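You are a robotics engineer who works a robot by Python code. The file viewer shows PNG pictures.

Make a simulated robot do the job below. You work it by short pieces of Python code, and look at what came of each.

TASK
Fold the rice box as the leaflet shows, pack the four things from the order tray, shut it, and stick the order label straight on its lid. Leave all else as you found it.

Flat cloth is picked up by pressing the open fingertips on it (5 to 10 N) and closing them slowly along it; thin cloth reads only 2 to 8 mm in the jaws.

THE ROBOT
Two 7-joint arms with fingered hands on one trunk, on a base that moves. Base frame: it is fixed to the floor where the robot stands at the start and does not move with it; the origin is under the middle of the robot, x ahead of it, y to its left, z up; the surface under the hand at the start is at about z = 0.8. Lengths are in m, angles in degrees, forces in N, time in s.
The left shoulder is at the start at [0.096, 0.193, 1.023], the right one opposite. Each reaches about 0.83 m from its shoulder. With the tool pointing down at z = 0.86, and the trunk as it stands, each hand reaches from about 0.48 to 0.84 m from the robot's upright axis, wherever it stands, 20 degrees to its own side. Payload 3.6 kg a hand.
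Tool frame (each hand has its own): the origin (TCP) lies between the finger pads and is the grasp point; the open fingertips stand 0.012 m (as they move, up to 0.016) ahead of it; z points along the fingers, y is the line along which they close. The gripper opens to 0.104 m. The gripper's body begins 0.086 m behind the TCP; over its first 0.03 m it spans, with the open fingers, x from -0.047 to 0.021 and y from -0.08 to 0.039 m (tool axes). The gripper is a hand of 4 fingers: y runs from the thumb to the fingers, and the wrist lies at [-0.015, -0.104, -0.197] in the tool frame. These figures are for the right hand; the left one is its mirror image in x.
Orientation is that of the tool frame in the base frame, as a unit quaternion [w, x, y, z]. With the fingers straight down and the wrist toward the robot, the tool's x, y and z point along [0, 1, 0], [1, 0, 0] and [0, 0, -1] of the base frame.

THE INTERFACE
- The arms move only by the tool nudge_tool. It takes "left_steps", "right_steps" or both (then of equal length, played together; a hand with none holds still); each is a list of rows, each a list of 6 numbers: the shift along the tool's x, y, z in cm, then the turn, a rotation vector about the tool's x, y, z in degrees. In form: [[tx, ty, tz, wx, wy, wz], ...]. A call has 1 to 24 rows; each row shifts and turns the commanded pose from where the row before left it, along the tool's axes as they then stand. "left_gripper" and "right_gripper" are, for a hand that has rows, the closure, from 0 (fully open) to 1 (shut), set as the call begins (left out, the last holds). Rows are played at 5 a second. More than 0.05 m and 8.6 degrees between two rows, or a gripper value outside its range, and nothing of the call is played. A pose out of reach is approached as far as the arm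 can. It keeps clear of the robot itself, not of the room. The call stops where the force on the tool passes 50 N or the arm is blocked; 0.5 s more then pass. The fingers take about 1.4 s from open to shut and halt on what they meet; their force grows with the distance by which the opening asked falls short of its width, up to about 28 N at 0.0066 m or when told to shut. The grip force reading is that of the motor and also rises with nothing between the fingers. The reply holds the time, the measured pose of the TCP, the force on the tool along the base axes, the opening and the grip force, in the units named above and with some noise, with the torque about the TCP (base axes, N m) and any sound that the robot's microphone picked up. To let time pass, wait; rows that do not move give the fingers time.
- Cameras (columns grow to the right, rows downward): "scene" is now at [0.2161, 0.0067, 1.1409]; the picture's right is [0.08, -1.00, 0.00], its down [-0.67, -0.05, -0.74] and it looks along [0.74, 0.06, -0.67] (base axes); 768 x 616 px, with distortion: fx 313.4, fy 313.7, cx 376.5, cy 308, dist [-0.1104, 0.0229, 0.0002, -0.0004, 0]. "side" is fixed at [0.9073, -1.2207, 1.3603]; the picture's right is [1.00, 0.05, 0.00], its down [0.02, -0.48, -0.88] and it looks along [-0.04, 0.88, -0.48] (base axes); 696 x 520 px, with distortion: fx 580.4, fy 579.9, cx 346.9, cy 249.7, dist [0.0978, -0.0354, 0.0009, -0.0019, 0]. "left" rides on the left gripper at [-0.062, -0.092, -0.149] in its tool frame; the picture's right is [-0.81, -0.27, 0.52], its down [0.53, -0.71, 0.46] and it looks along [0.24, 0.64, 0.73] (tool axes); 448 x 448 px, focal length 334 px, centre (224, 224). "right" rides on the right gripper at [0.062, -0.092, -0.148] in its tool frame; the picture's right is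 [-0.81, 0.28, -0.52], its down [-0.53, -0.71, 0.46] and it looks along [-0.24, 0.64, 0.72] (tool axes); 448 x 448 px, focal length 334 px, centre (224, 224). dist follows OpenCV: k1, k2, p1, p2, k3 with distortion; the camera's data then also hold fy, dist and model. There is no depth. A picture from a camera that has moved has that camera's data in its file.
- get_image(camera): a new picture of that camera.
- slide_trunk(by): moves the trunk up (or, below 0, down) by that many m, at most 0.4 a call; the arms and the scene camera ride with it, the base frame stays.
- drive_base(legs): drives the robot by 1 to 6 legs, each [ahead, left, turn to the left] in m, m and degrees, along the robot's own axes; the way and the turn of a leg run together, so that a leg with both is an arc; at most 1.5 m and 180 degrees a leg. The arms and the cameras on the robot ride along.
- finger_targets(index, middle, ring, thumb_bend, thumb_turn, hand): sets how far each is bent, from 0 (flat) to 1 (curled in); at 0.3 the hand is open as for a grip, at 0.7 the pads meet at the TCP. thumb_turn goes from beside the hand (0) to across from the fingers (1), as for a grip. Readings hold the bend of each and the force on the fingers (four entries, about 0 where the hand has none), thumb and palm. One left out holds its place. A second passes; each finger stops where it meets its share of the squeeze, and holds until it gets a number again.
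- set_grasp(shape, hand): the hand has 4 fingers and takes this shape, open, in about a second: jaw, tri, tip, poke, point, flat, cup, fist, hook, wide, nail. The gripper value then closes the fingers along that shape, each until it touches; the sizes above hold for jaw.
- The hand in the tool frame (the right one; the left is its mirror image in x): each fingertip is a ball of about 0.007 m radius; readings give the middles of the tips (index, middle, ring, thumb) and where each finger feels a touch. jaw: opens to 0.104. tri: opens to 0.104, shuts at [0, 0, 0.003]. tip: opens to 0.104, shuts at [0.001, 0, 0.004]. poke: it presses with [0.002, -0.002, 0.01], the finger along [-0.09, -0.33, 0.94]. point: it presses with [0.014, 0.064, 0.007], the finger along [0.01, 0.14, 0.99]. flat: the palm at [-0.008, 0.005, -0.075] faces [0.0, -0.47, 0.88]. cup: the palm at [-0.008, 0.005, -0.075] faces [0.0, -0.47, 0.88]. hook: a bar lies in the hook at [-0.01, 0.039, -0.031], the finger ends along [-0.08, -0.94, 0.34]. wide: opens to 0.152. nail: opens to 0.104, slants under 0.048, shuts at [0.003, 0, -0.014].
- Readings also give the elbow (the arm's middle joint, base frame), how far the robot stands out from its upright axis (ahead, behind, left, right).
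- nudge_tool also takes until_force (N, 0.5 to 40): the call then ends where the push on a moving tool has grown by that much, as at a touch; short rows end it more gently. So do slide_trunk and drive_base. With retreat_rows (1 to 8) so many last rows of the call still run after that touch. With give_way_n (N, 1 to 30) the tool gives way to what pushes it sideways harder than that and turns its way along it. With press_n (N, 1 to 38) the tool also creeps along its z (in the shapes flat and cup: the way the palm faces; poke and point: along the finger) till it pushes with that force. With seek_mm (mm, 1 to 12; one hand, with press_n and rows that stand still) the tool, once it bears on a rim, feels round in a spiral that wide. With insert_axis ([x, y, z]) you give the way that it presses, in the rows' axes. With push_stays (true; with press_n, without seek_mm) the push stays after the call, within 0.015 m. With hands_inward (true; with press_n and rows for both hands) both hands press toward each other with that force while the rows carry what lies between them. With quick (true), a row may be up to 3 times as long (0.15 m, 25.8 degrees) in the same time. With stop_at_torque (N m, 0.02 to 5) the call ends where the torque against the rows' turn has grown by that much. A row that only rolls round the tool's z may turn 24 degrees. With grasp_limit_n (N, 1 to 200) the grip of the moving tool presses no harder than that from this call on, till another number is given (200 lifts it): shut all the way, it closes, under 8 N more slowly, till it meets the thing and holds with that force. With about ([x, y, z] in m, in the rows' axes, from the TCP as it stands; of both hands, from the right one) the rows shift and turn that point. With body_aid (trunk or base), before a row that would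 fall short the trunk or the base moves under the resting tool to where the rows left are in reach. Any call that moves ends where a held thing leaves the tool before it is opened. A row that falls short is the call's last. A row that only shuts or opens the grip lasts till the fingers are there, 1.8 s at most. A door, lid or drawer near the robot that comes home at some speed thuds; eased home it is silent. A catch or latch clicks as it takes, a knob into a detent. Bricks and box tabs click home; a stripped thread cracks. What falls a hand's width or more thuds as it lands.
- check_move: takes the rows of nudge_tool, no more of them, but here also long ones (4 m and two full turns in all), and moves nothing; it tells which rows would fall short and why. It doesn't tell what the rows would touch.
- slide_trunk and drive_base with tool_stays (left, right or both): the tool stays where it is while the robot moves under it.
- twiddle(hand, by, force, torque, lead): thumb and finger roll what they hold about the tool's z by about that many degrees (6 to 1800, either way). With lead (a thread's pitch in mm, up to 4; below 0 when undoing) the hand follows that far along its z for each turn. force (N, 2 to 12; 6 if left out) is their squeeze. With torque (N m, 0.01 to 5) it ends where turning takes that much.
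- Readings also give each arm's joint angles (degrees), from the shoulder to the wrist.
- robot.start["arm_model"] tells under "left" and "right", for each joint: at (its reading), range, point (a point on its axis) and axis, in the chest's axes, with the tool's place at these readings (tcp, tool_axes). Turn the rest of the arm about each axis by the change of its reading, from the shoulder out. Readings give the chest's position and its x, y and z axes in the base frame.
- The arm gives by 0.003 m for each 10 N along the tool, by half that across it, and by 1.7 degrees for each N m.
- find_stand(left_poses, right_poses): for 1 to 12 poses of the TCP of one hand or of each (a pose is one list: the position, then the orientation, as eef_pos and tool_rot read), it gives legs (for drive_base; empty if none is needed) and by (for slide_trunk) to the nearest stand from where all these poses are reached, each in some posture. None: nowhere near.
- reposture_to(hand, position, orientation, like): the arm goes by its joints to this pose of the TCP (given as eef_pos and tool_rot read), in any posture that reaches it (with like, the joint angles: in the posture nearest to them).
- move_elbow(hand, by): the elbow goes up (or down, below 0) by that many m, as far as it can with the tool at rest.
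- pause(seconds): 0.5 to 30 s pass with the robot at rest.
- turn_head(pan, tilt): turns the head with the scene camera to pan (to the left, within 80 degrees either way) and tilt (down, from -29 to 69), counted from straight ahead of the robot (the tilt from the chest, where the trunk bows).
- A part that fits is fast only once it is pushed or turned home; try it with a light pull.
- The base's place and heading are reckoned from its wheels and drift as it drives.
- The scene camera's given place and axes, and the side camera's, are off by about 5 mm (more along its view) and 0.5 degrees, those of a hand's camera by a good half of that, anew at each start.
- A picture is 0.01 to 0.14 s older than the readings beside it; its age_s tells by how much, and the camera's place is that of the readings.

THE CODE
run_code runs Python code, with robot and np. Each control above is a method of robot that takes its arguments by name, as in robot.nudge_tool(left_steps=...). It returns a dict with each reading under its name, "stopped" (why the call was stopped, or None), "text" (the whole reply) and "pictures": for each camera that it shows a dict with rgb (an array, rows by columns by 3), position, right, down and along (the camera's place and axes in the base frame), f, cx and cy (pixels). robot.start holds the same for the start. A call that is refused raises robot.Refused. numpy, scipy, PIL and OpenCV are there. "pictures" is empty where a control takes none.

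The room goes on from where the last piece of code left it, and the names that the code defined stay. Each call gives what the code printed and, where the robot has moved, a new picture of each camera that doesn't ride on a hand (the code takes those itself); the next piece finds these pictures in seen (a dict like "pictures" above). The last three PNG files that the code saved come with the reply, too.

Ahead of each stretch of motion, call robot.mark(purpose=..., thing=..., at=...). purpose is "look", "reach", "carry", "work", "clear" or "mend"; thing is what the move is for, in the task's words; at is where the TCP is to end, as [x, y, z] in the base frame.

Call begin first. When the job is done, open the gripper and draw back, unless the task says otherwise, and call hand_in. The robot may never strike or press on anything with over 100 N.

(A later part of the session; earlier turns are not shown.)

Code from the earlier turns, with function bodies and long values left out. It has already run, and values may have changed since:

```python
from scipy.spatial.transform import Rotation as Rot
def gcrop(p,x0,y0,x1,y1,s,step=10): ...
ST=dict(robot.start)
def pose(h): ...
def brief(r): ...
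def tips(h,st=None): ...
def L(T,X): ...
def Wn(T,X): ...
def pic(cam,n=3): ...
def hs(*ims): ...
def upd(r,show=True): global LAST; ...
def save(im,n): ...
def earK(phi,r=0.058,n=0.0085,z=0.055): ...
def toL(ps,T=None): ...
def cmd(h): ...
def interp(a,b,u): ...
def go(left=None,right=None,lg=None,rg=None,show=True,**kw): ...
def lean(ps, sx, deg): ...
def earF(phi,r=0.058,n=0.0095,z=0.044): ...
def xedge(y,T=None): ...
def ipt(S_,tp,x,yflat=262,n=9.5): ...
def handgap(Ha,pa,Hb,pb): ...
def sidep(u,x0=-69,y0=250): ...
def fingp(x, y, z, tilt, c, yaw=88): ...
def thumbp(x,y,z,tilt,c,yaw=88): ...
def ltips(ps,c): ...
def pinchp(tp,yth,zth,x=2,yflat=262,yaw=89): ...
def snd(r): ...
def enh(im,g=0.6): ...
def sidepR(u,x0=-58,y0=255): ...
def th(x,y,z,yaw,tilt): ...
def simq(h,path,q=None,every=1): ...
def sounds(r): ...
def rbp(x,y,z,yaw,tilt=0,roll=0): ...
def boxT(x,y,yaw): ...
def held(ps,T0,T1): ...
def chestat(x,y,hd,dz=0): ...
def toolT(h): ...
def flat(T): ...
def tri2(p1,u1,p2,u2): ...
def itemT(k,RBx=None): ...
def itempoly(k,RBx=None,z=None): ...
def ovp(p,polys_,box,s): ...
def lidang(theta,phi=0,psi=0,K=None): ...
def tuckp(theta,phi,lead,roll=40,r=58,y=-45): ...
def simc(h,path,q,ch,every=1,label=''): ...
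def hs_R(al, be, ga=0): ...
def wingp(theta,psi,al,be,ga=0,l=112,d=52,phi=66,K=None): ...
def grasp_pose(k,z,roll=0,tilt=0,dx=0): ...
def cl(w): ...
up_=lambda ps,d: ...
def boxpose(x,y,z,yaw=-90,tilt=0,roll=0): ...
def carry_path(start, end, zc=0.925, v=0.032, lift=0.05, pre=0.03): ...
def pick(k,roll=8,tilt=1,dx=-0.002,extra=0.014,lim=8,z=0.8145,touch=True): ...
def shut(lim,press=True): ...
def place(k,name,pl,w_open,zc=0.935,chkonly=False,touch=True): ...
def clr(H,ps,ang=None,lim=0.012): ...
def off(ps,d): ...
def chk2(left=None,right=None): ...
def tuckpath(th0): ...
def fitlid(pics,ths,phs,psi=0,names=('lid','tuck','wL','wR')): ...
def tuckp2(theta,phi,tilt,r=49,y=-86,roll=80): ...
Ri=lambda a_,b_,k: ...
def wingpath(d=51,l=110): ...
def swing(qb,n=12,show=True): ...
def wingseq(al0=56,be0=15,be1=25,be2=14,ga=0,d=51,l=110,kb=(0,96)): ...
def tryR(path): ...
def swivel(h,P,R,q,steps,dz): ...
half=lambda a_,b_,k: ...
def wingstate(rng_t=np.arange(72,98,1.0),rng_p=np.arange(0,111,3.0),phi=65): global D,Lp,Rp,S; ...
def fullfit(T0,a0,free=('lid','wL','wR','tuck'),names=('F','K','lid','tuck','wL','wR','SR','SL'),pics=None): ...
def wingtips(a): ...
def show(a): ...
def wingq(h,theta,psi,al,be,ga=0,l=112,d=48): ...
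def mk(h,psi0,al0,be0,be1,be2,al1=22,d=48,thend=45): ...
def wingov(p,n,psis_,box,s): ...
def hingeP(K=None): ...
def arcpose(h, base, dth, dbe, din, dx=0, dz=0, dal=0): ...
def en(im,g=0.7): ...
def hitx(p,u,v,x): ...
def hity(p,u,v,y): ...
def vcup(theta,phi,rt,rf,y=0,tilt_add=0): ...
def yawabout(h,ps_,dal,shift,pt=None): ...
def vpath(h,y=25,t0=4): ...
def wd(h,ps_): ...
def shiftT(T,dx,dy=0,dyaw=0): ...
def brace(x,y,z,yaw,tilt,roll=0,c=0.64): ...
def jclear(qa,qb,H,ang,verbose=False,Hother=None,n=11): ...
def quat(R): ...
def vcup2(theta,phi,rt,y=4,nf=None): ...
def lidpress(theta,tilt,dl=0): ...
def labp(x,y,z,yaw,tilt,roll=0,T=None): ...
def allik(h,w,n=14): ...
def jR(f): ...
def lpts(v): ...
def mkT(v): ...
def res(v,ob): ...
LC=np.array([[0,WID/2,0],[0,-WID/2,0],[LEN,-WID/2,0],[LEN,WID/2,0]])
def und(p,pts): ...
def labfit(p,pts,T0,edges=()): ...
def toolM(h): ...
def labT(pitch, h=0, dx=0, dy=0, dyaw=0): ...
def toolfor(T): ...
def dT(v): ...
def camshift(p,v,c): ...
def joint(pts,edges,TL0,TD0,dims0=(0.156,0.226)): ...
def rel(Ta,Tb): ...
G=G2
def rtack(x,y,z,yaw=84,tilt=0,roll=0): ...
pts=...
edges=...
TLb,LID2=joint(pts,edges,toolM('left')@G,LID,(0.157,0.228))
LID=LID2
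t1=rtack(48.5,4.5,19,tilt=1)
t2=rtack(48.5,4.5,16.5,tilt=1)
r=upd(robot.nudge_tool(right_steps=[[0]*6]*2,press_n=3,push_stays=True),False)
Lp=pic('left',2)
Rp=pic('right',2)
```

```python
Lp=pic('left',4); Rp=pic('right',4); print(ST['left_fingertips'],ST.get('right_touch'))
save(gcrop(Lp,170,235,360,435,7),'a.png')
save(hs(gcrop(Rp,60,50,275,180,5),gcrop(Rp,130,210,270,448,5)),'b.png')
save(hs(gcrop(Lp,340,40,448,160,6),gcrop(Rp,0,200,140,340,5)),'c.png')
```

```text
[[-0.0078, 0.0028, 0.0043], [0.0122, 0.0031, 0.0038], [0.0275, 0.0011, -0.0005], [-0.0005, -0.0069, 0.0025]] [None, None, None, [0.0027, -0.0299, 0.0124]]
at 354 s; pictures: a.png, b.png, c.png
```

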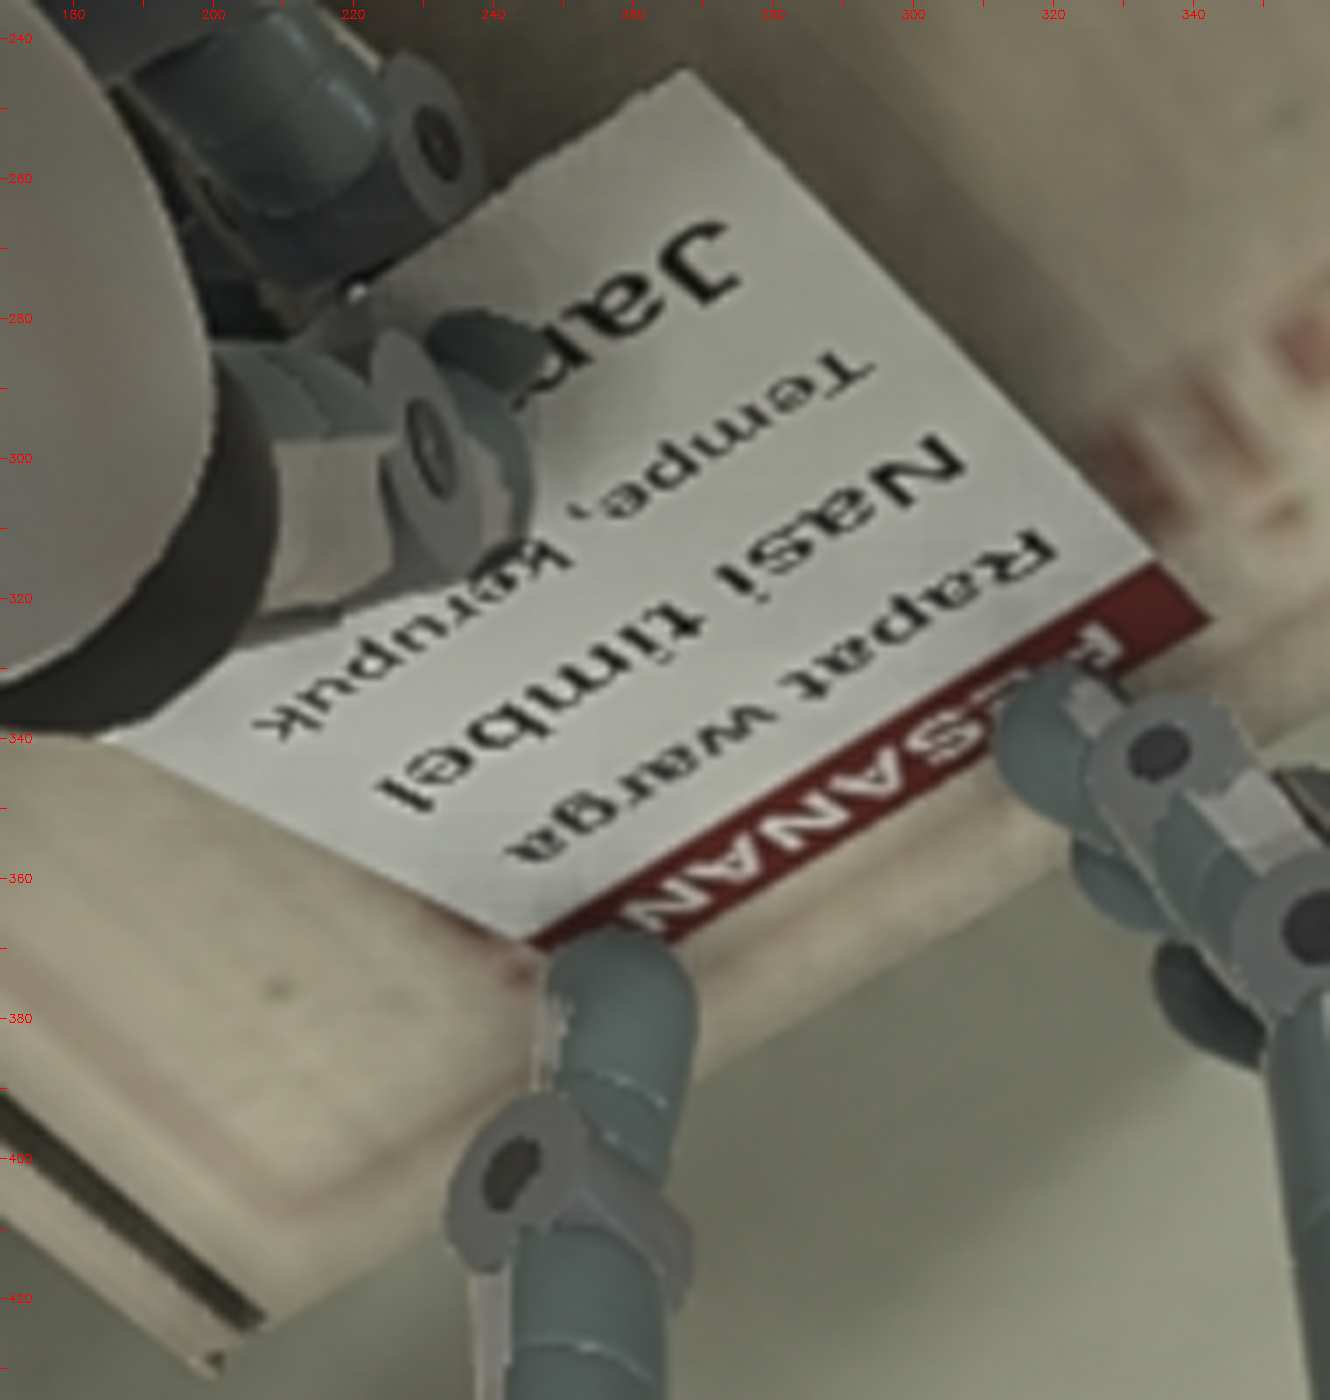

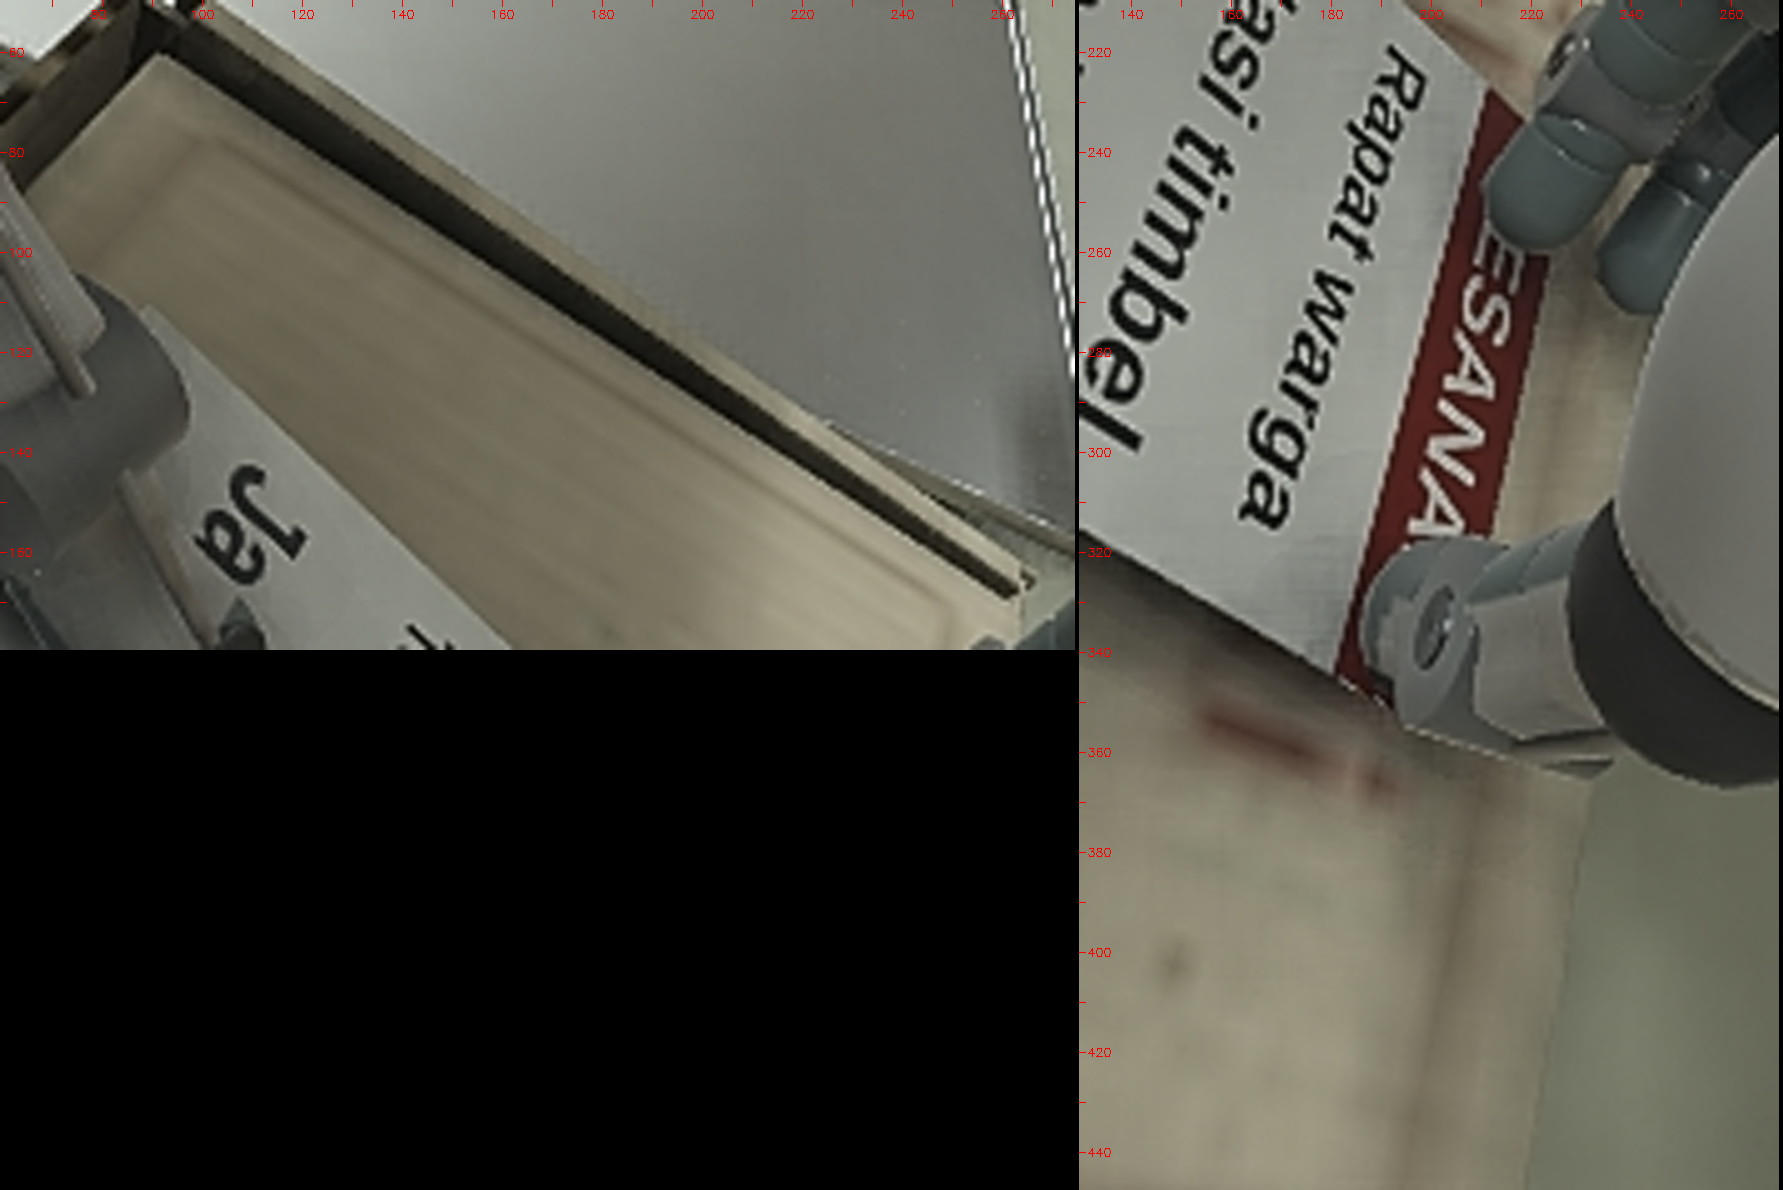

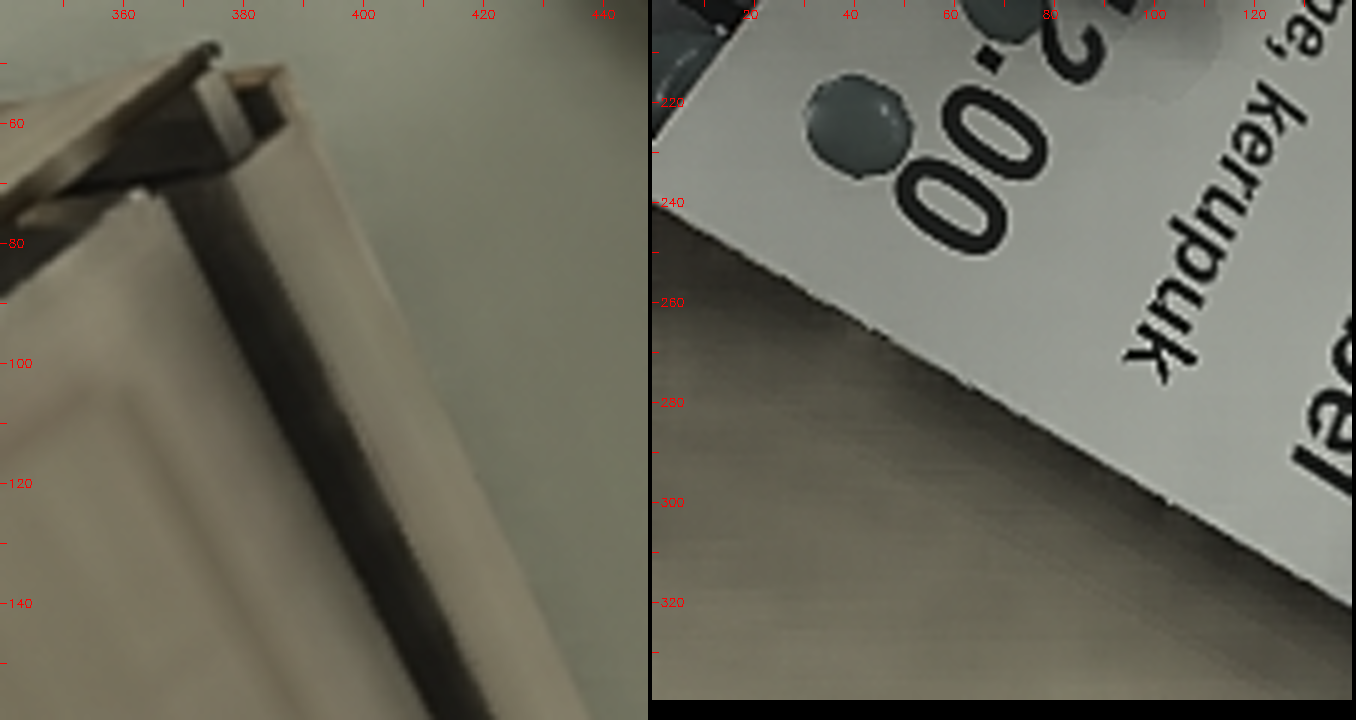

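```python
pts=[('L','NL',267.5,244.2),('L','FL',343,323.2),('L','HL',335,314.5),('L','HR',244.7,369.5),
     ('R','NL',89.3,110.3),('R','HL',211.7,227),('R','HR',180.5,344.8),
     ('L','fl',365,70.5),('L','br',208,423),('R','fl',91.5,60),('R','bl',264,169.5)]
edges=[('L','NR','FR',190,342.5),('L','NL','NR',224,273.5),('L','FL','FR',290,354.8),('R','NR','FR',0,241),('R','NR','FR',139,321),('R','FL','FR',223.7,262),('R','NL','FL',161,179),('R','NL','NR',0,228),
       ('L','fl','fr',340,88.5),('L','fl','bl',411,159),('L','fr','br',170,390),('L','bl','br',320,358),('L','bl','br',280,381.5),
       ('R','fl','fr',65,87),('R','bl','br',219,447),('R','bl','br',232,366)]
TLb2,LID2=joint(pts,edges,TLb,LID,(0.157,0.228))
print('lid change',rel(LID,LID2)); print('label in lid',rel(LID2,TLb2),(L(LID2,Wn(TLb2,LC))*1000).round(1))
print((L(TLb2,tips('right'))*1000).round(1),(L(TLb2,tips('left'))*1000).round(1))
```

```text
res [-0.2 -0.2  0.6  0.1 -0.6 -0.8 -1.  -0.7 -0.   0.1 -0.3 -0.2  0.2  0.2 -0.1 -0.   0.5  0.3 -0.5  0.  -0.   0.3 -0.3  0.3  0.3  0.1  0.   1.1  0.2  0.   0.5
  0.3 -0.1  0.4  0.2  0.1 -0.5 -0.3  0.3  0.  -0.5 -0.2  0.2 -0.3 -0.   0.1  0.1  0.5]
cam [ 0.001  0.    -0.002 -0.002  0.003 -0.004] dims [0.157 0.229]
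lid change (array([-0.2, -0. , -0.1]), array([-0.14, -0.31,  0.05]))
label in lid (array([-47.7, -17.3,  43.5]), array([ 1.05, 21.68,  0.79])) [[-48.2  21.3  44. ]
 [-47.2 -55.9  43. ]
 [ 61.3 -53.9  -0.1]
 [ 60.3  23.3   0.9]]
[[100.3  21.4  11.1]
 [115.5  20.9  17.8]
 [128.8  19.1  26.5]
 [ 99.6 -31.   11.9]] [[ 14.2  10.2  -2.7]
 [ 13.4  -9.7  -4.1]
 [  9.2 -25.1  -2.6]
 [ 13.3   2.3   6.7]]
at 354 s; pictures: none, as the robot has not moved
```

```python
LID=LID2; G=np.linalg.inv(toolM('left'))@TLb2
l3=toolfor(labT(21.7,0.8)); print(((l3[0]-pose('left')[0])@LID[:3,:3]*1000).round(1),np.degrees(Rot.from_matrix(pose('left')[1].T@l3[1]).as_rotvec()).round(1))
up_r=rtack(48.5,4.5,21,tilt=0); r3=rtack(47.5,4,20,tilt=-1.5)
robot.mark(purpose='mend',thing='order label',at=l3[0].tolist())
pL=pose('left')
r=go([pL,interp(pL,l3,0.6),l3],[up_r,r3,r3],right_from=cmd('right')); print(ST['left_fingertips'])
Lp=pic('left',4); Rp=pic('right',4)
save(gcrop(Lp,170,235,360,435,7),'a.png')
save(hs(gcrop(Rp,60,50,275,180,5),gcrop(Rp,130,210,270,448,5)),'b.png')
save(hs(gcrop(Lp,340,40,448,160,6),gcrop(Rp,0,200,140,340,5)),'c.png')
```

```text
[-2.4 -3.5  0.4] [ 0.1  1.  -0.3]
t=355.0 stopped: None | left joints allow a turn about the tool's z of: [110.0, -170.0] right joints allow a turn about the tool's z of: [100.0, -70.0]
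  left [ 0.649 -0.196  0.914] F [-0.3, 0.3, -0.4] open 0.0 ff [8.5, 1.8, 1.8, 0.1, 12.1, 0.0] q [122, 23, -96, 124, 60, -90, -88]
  right [ 0.741 -0.189  0.901] F [0.0, -0.1, -0.6] open 0.0386 ff [0.1, 0.0, 0.0, 0.0, 0.0, 0.0] q [99, 25, -56, 84, 81, -76, -28]
[[-0.0078, 0.0028, 0.0043], [0.0122, 0.0031, 0.0038], [0.0266, 0.001, -0.0004], [-0.0005, -0.0069, 0.0025]]
at 355 s; pictures: scene, side, a.png, b.png, c.png
```

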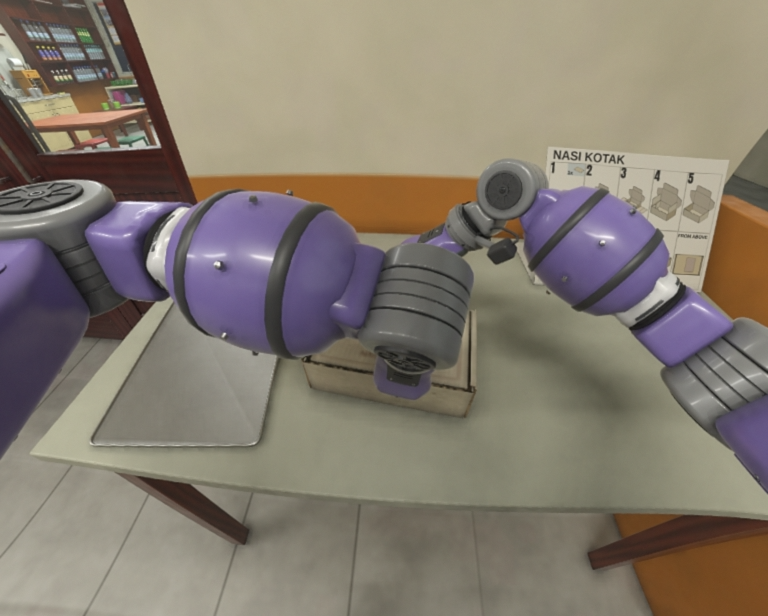

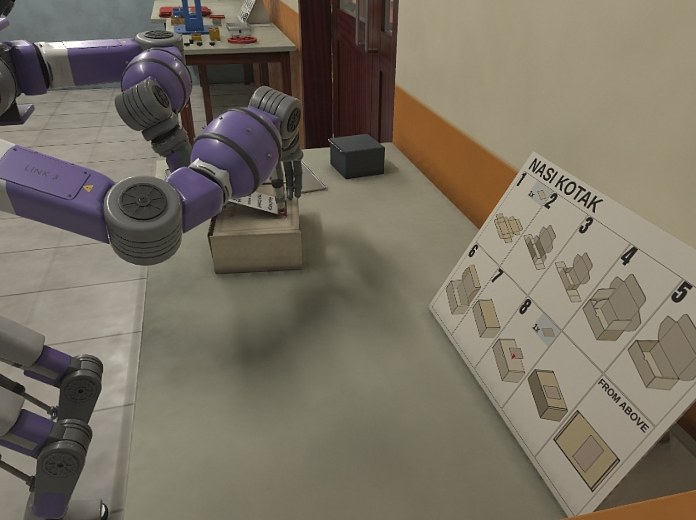

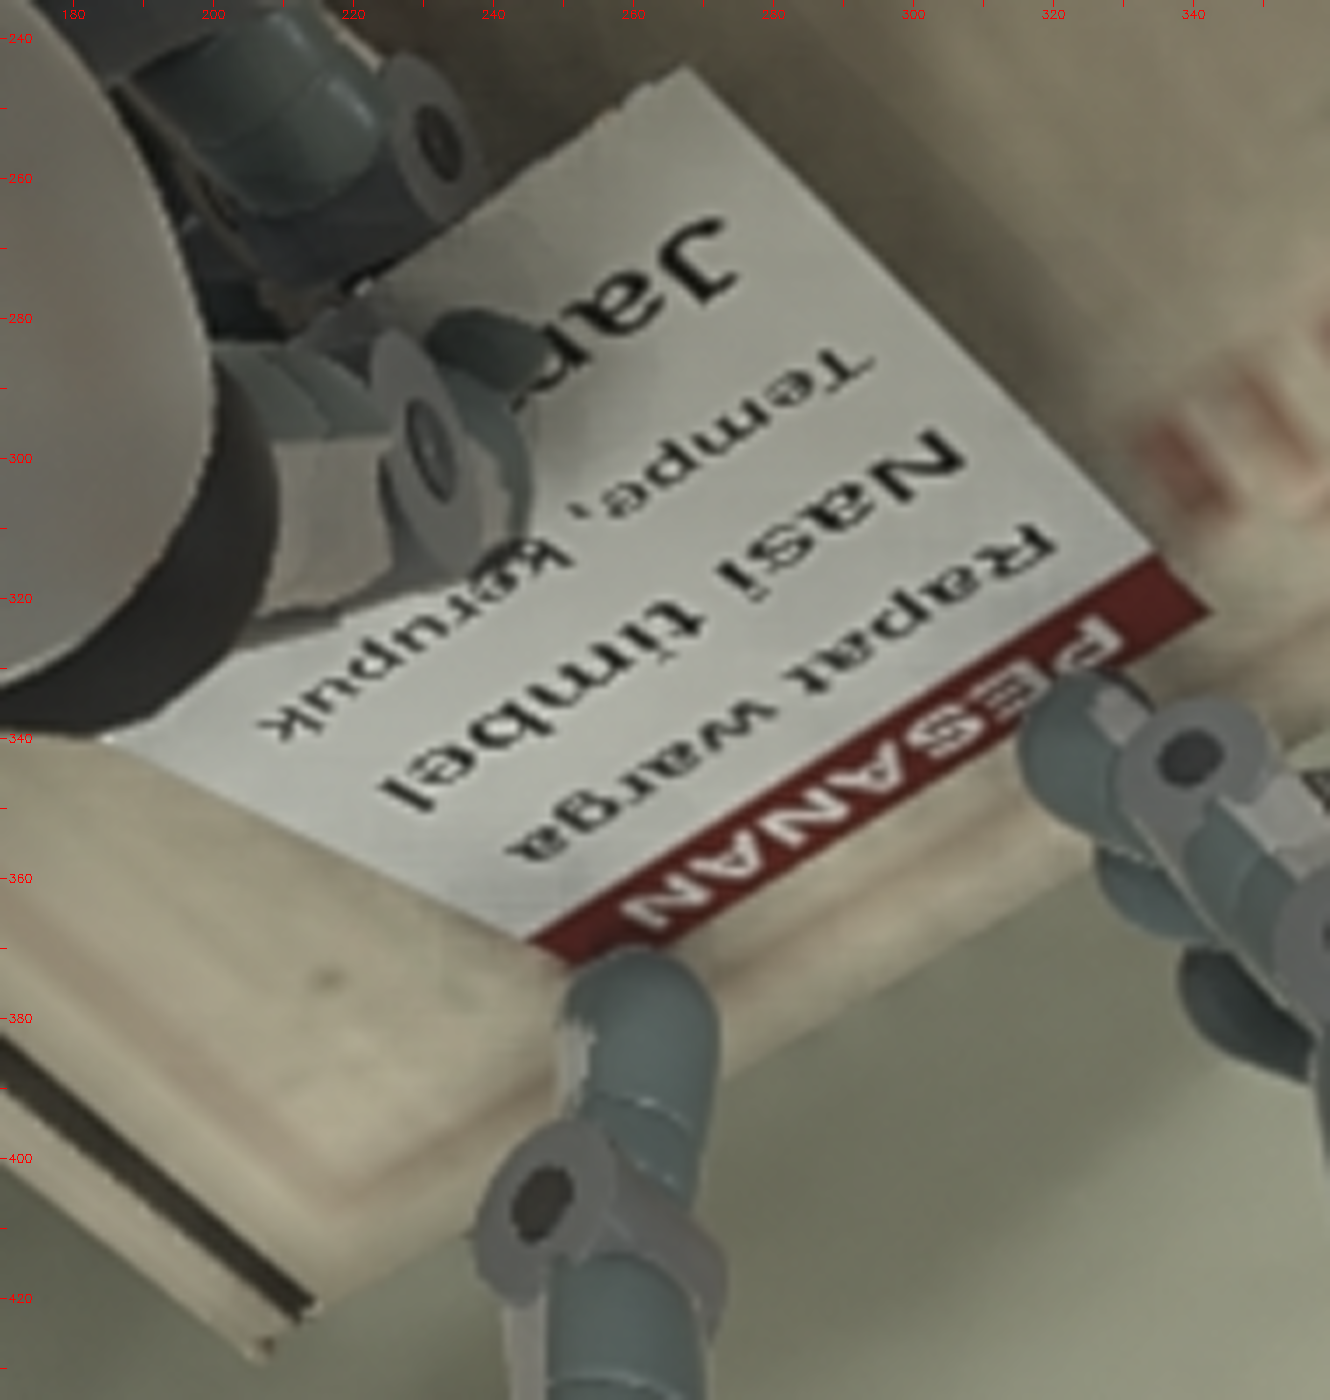

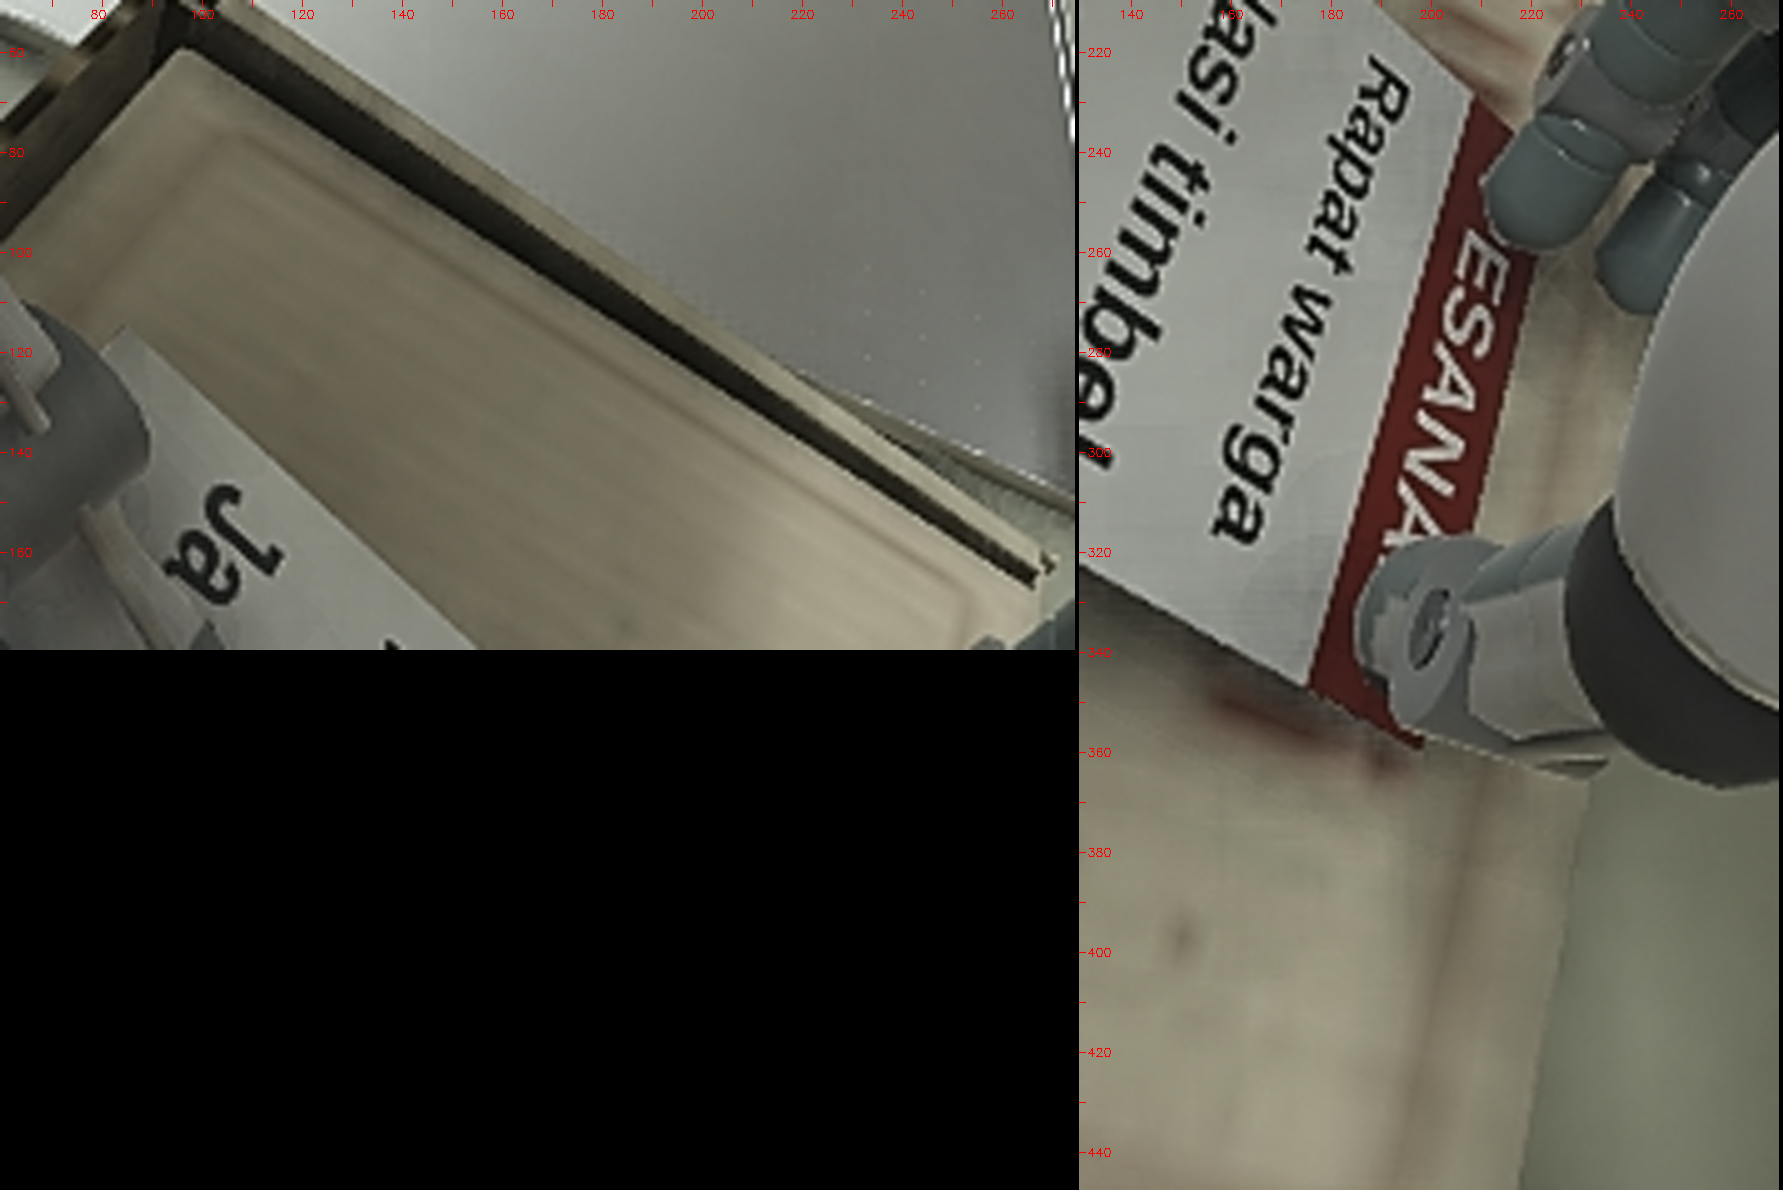

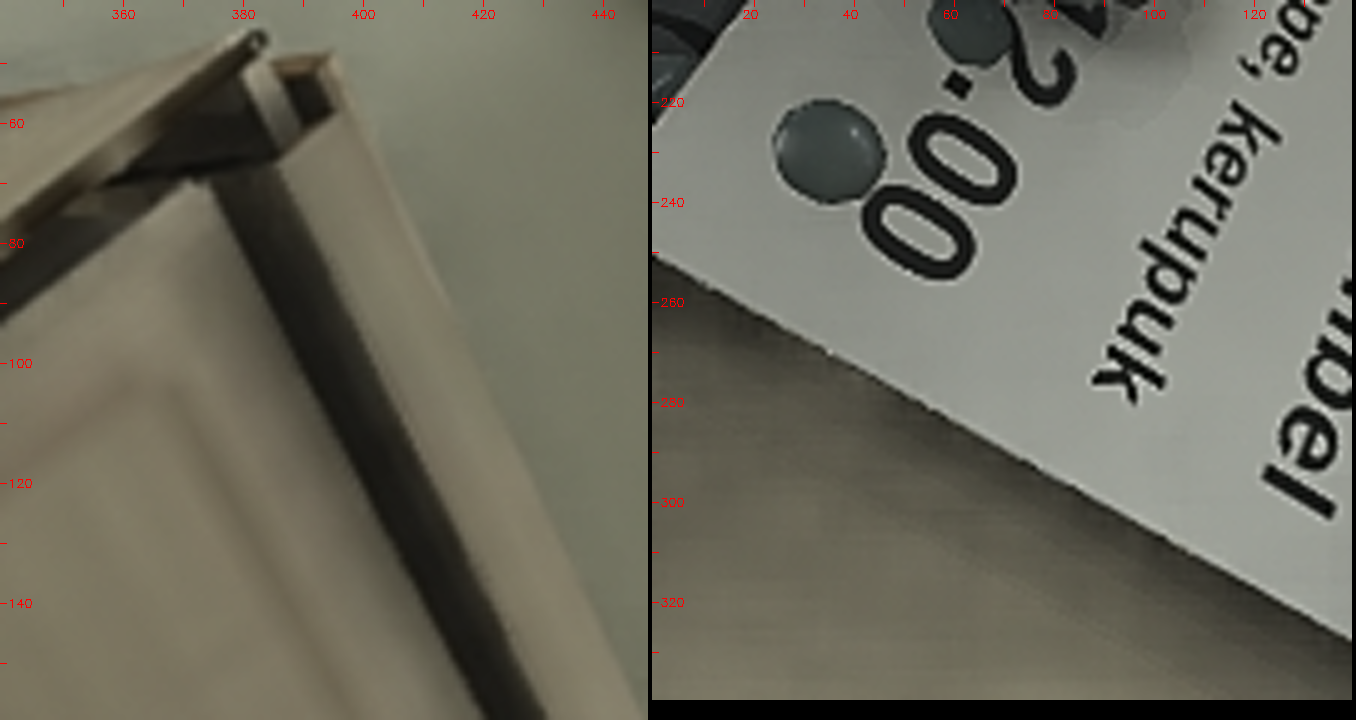

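```python
pts=[('L','NL',267.3,243.7),('L','FL',342.8,322),('L','HL',335,313.3),('L','HR',244.7,369.3),
     ('R','NL',85.3,114.5),('R','HL',208.7,228.7),('R','HR',175.3,347),('R','FR',198.3,359.7),
     ('L','fl',373.3,68.3),('L','br',215,421.3),('R','fl',96.3,58.7),('R','bl',267.7,167.3)]
edges=[('L','NR','FR',190,342.5),('L','NL','NR',224,273.3),('L','FL','FR',290,354),('R','NR','FR',0,250.8),('R','NR','FR',139,327.7),('R','FL','FR',220.7,261),('R','NL','FL',154,179),('R','NL','NR',0,224),
       ('L','fl','fr',340,93),('L','fl','bl',418.7,159),('L','fr','br',170,382.3),('L','bl','br',322,359.5),('L','bl','br',280,383.8),
       ('R','fl','fr',60,97),('R','bl','br',217.3,447),('R','bl','br',231.3,366)]
TLb,LID2=joint(pts,edges,toolM('left')@G,LID,(0.157,0.228))
C=L(LID2,Wn(TLb,LC))*1000; p_,e_=rel(LID2,TLb); print('lid change',rel(LID,LID2)); print('label in lid',p_,e_,C.round(1)); print((L(TLb,tips('right'))*1000).round(1))
if abs(e_[0])<0.7 and abs(C[2:,1].mean()+20.6)<2.5 and abs(C[2:,0].mean()-58.5)<2.5:
    b=pose('right'); robot.mark(purpose='work',thing='order label',at=(b[0]-[0,0,0.004]).tolist())
    r=go(right=[(b[0]-[0,0,d],b[1]) for d in (0.002,0.0035)],until_force=1.5,show=False)
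    r=upd(robot.nudge_tool(right_steps=[[0]*6]*2,press_n=3,push_stays=True),False); brief(r); print((L(TLb,tips('right'))*1000).round(1),ST['left_fingertips'])
    Lp=pic('left',3); Rp=pic('right',3)
    save(gcrop(Lp,170,235,360,435,7),'a.png')
```

```text
res [-0.  -0.2  0.5  0.1 -0.9 -0.6 -0.8 -1.  -0.6 -0.2 -0.5 -0.2 -0.5 -0.   0.5  0.6 -0.4  0.3  0.4  0.1 -0.6 -0.2  0.1  0.4 -0.2  0.4  0.3  0.3  0.4  1.3  0.4
  0.5  0.3  0.9 -0.1  0.3  0.2  0.4 -0.8 -0.1  0.6 -0.4  0.3 -0.   0.  -0.4  0.6 -0.1  0.3  0.6]
cam [ 0.002 -0.002  0.001 -0.     0.    -0.004] dims [0.158 0.229]
lid change (array([ 0.3, -1. ,  1.8]), array([-0.12,  0.15, -0.05]))
label in lid [-50.8 -20.3  43.9] [ 0.55 21.7  -0.07] [[-51.2  18.3  43.9]
 [-50.4 -59.   43.9]
 [ 58.1 -57.9   0.8]
 [ 57.3  19.3   0.7]]
[[101.2  22.3  12.2]
 [116.5  21.9  18.8]
 [129.8  20.4  27.4]
 [100.6 -30.1  14. ]]
t=356.4 stopped: None | right joints allow a turn about the tool's z of: [90.0, -70.0]
  left [ 0.648 -0.195  0.913] F [0.0, 0.7, -0.2] open 0.0 ff [8.5, 2.4, 2.1, 0.1, 12.3, 0.0] q [122, 23, -96, 124, 60, -90, -88]
  right [ 0.74  -0.188  0.898] F [1.3, -1.4, 4.4] open 0.0388 ff [0.4, 0.1, 0.0, 0.0, 3.3, 0.0] q [98, 25, -56, 84, 80, -76, -28]
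[[101.   23.2   9.3]
 [116.7  22.3  15.8]
 [130.   20.8  24.4]
 [100.8 -29.7  11. ]] [[-0.0028, 0.003, 0.0043], [0.0111, 0.0031, 0.0025], [0.0266, 0.0004, -0.0014], [0.0006, -0.008, 0.0027]]
at 356 s; pictures: scene, side, a.png
```

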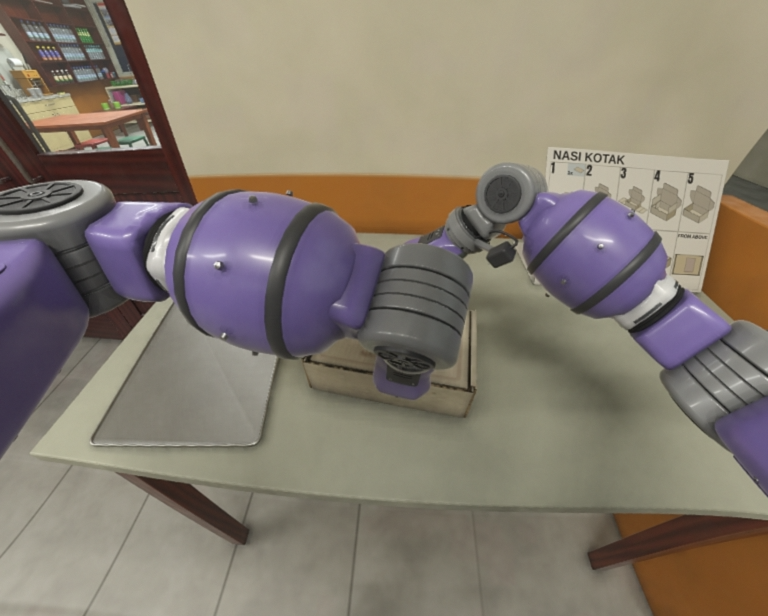

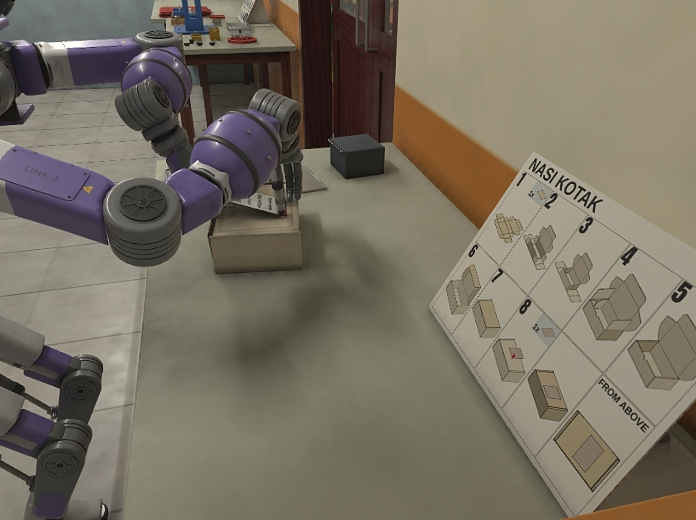

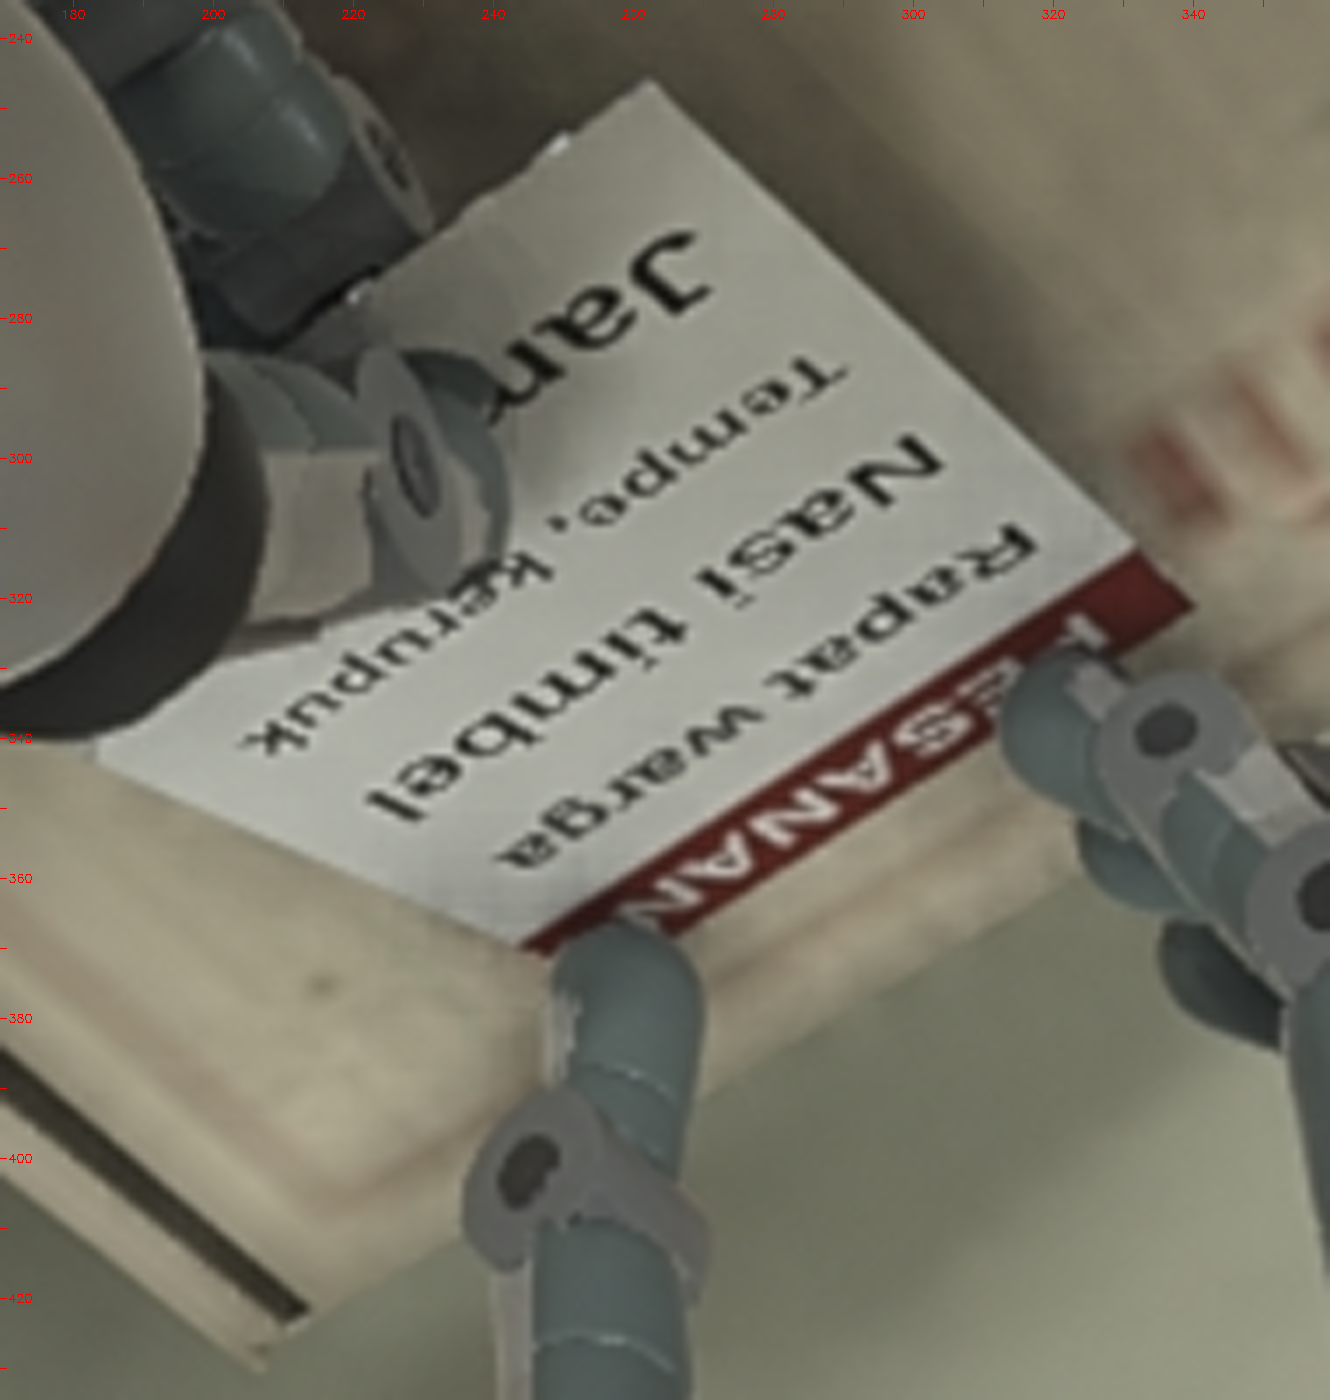

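```python
Lp=pic('left',4); Rp=pic('right',4)
save(hs(gcrop(Rp,60,45,275,180,5),gcrop(Rp,130,210,270,448,5)),'b.png')
save(hs(gcrop(Lp,340,40,448,160,6),gcrop(Rp,0,200,140,340,5)),'c.png')
```

```text
at 356 s; pictures: b.png, c.png
```

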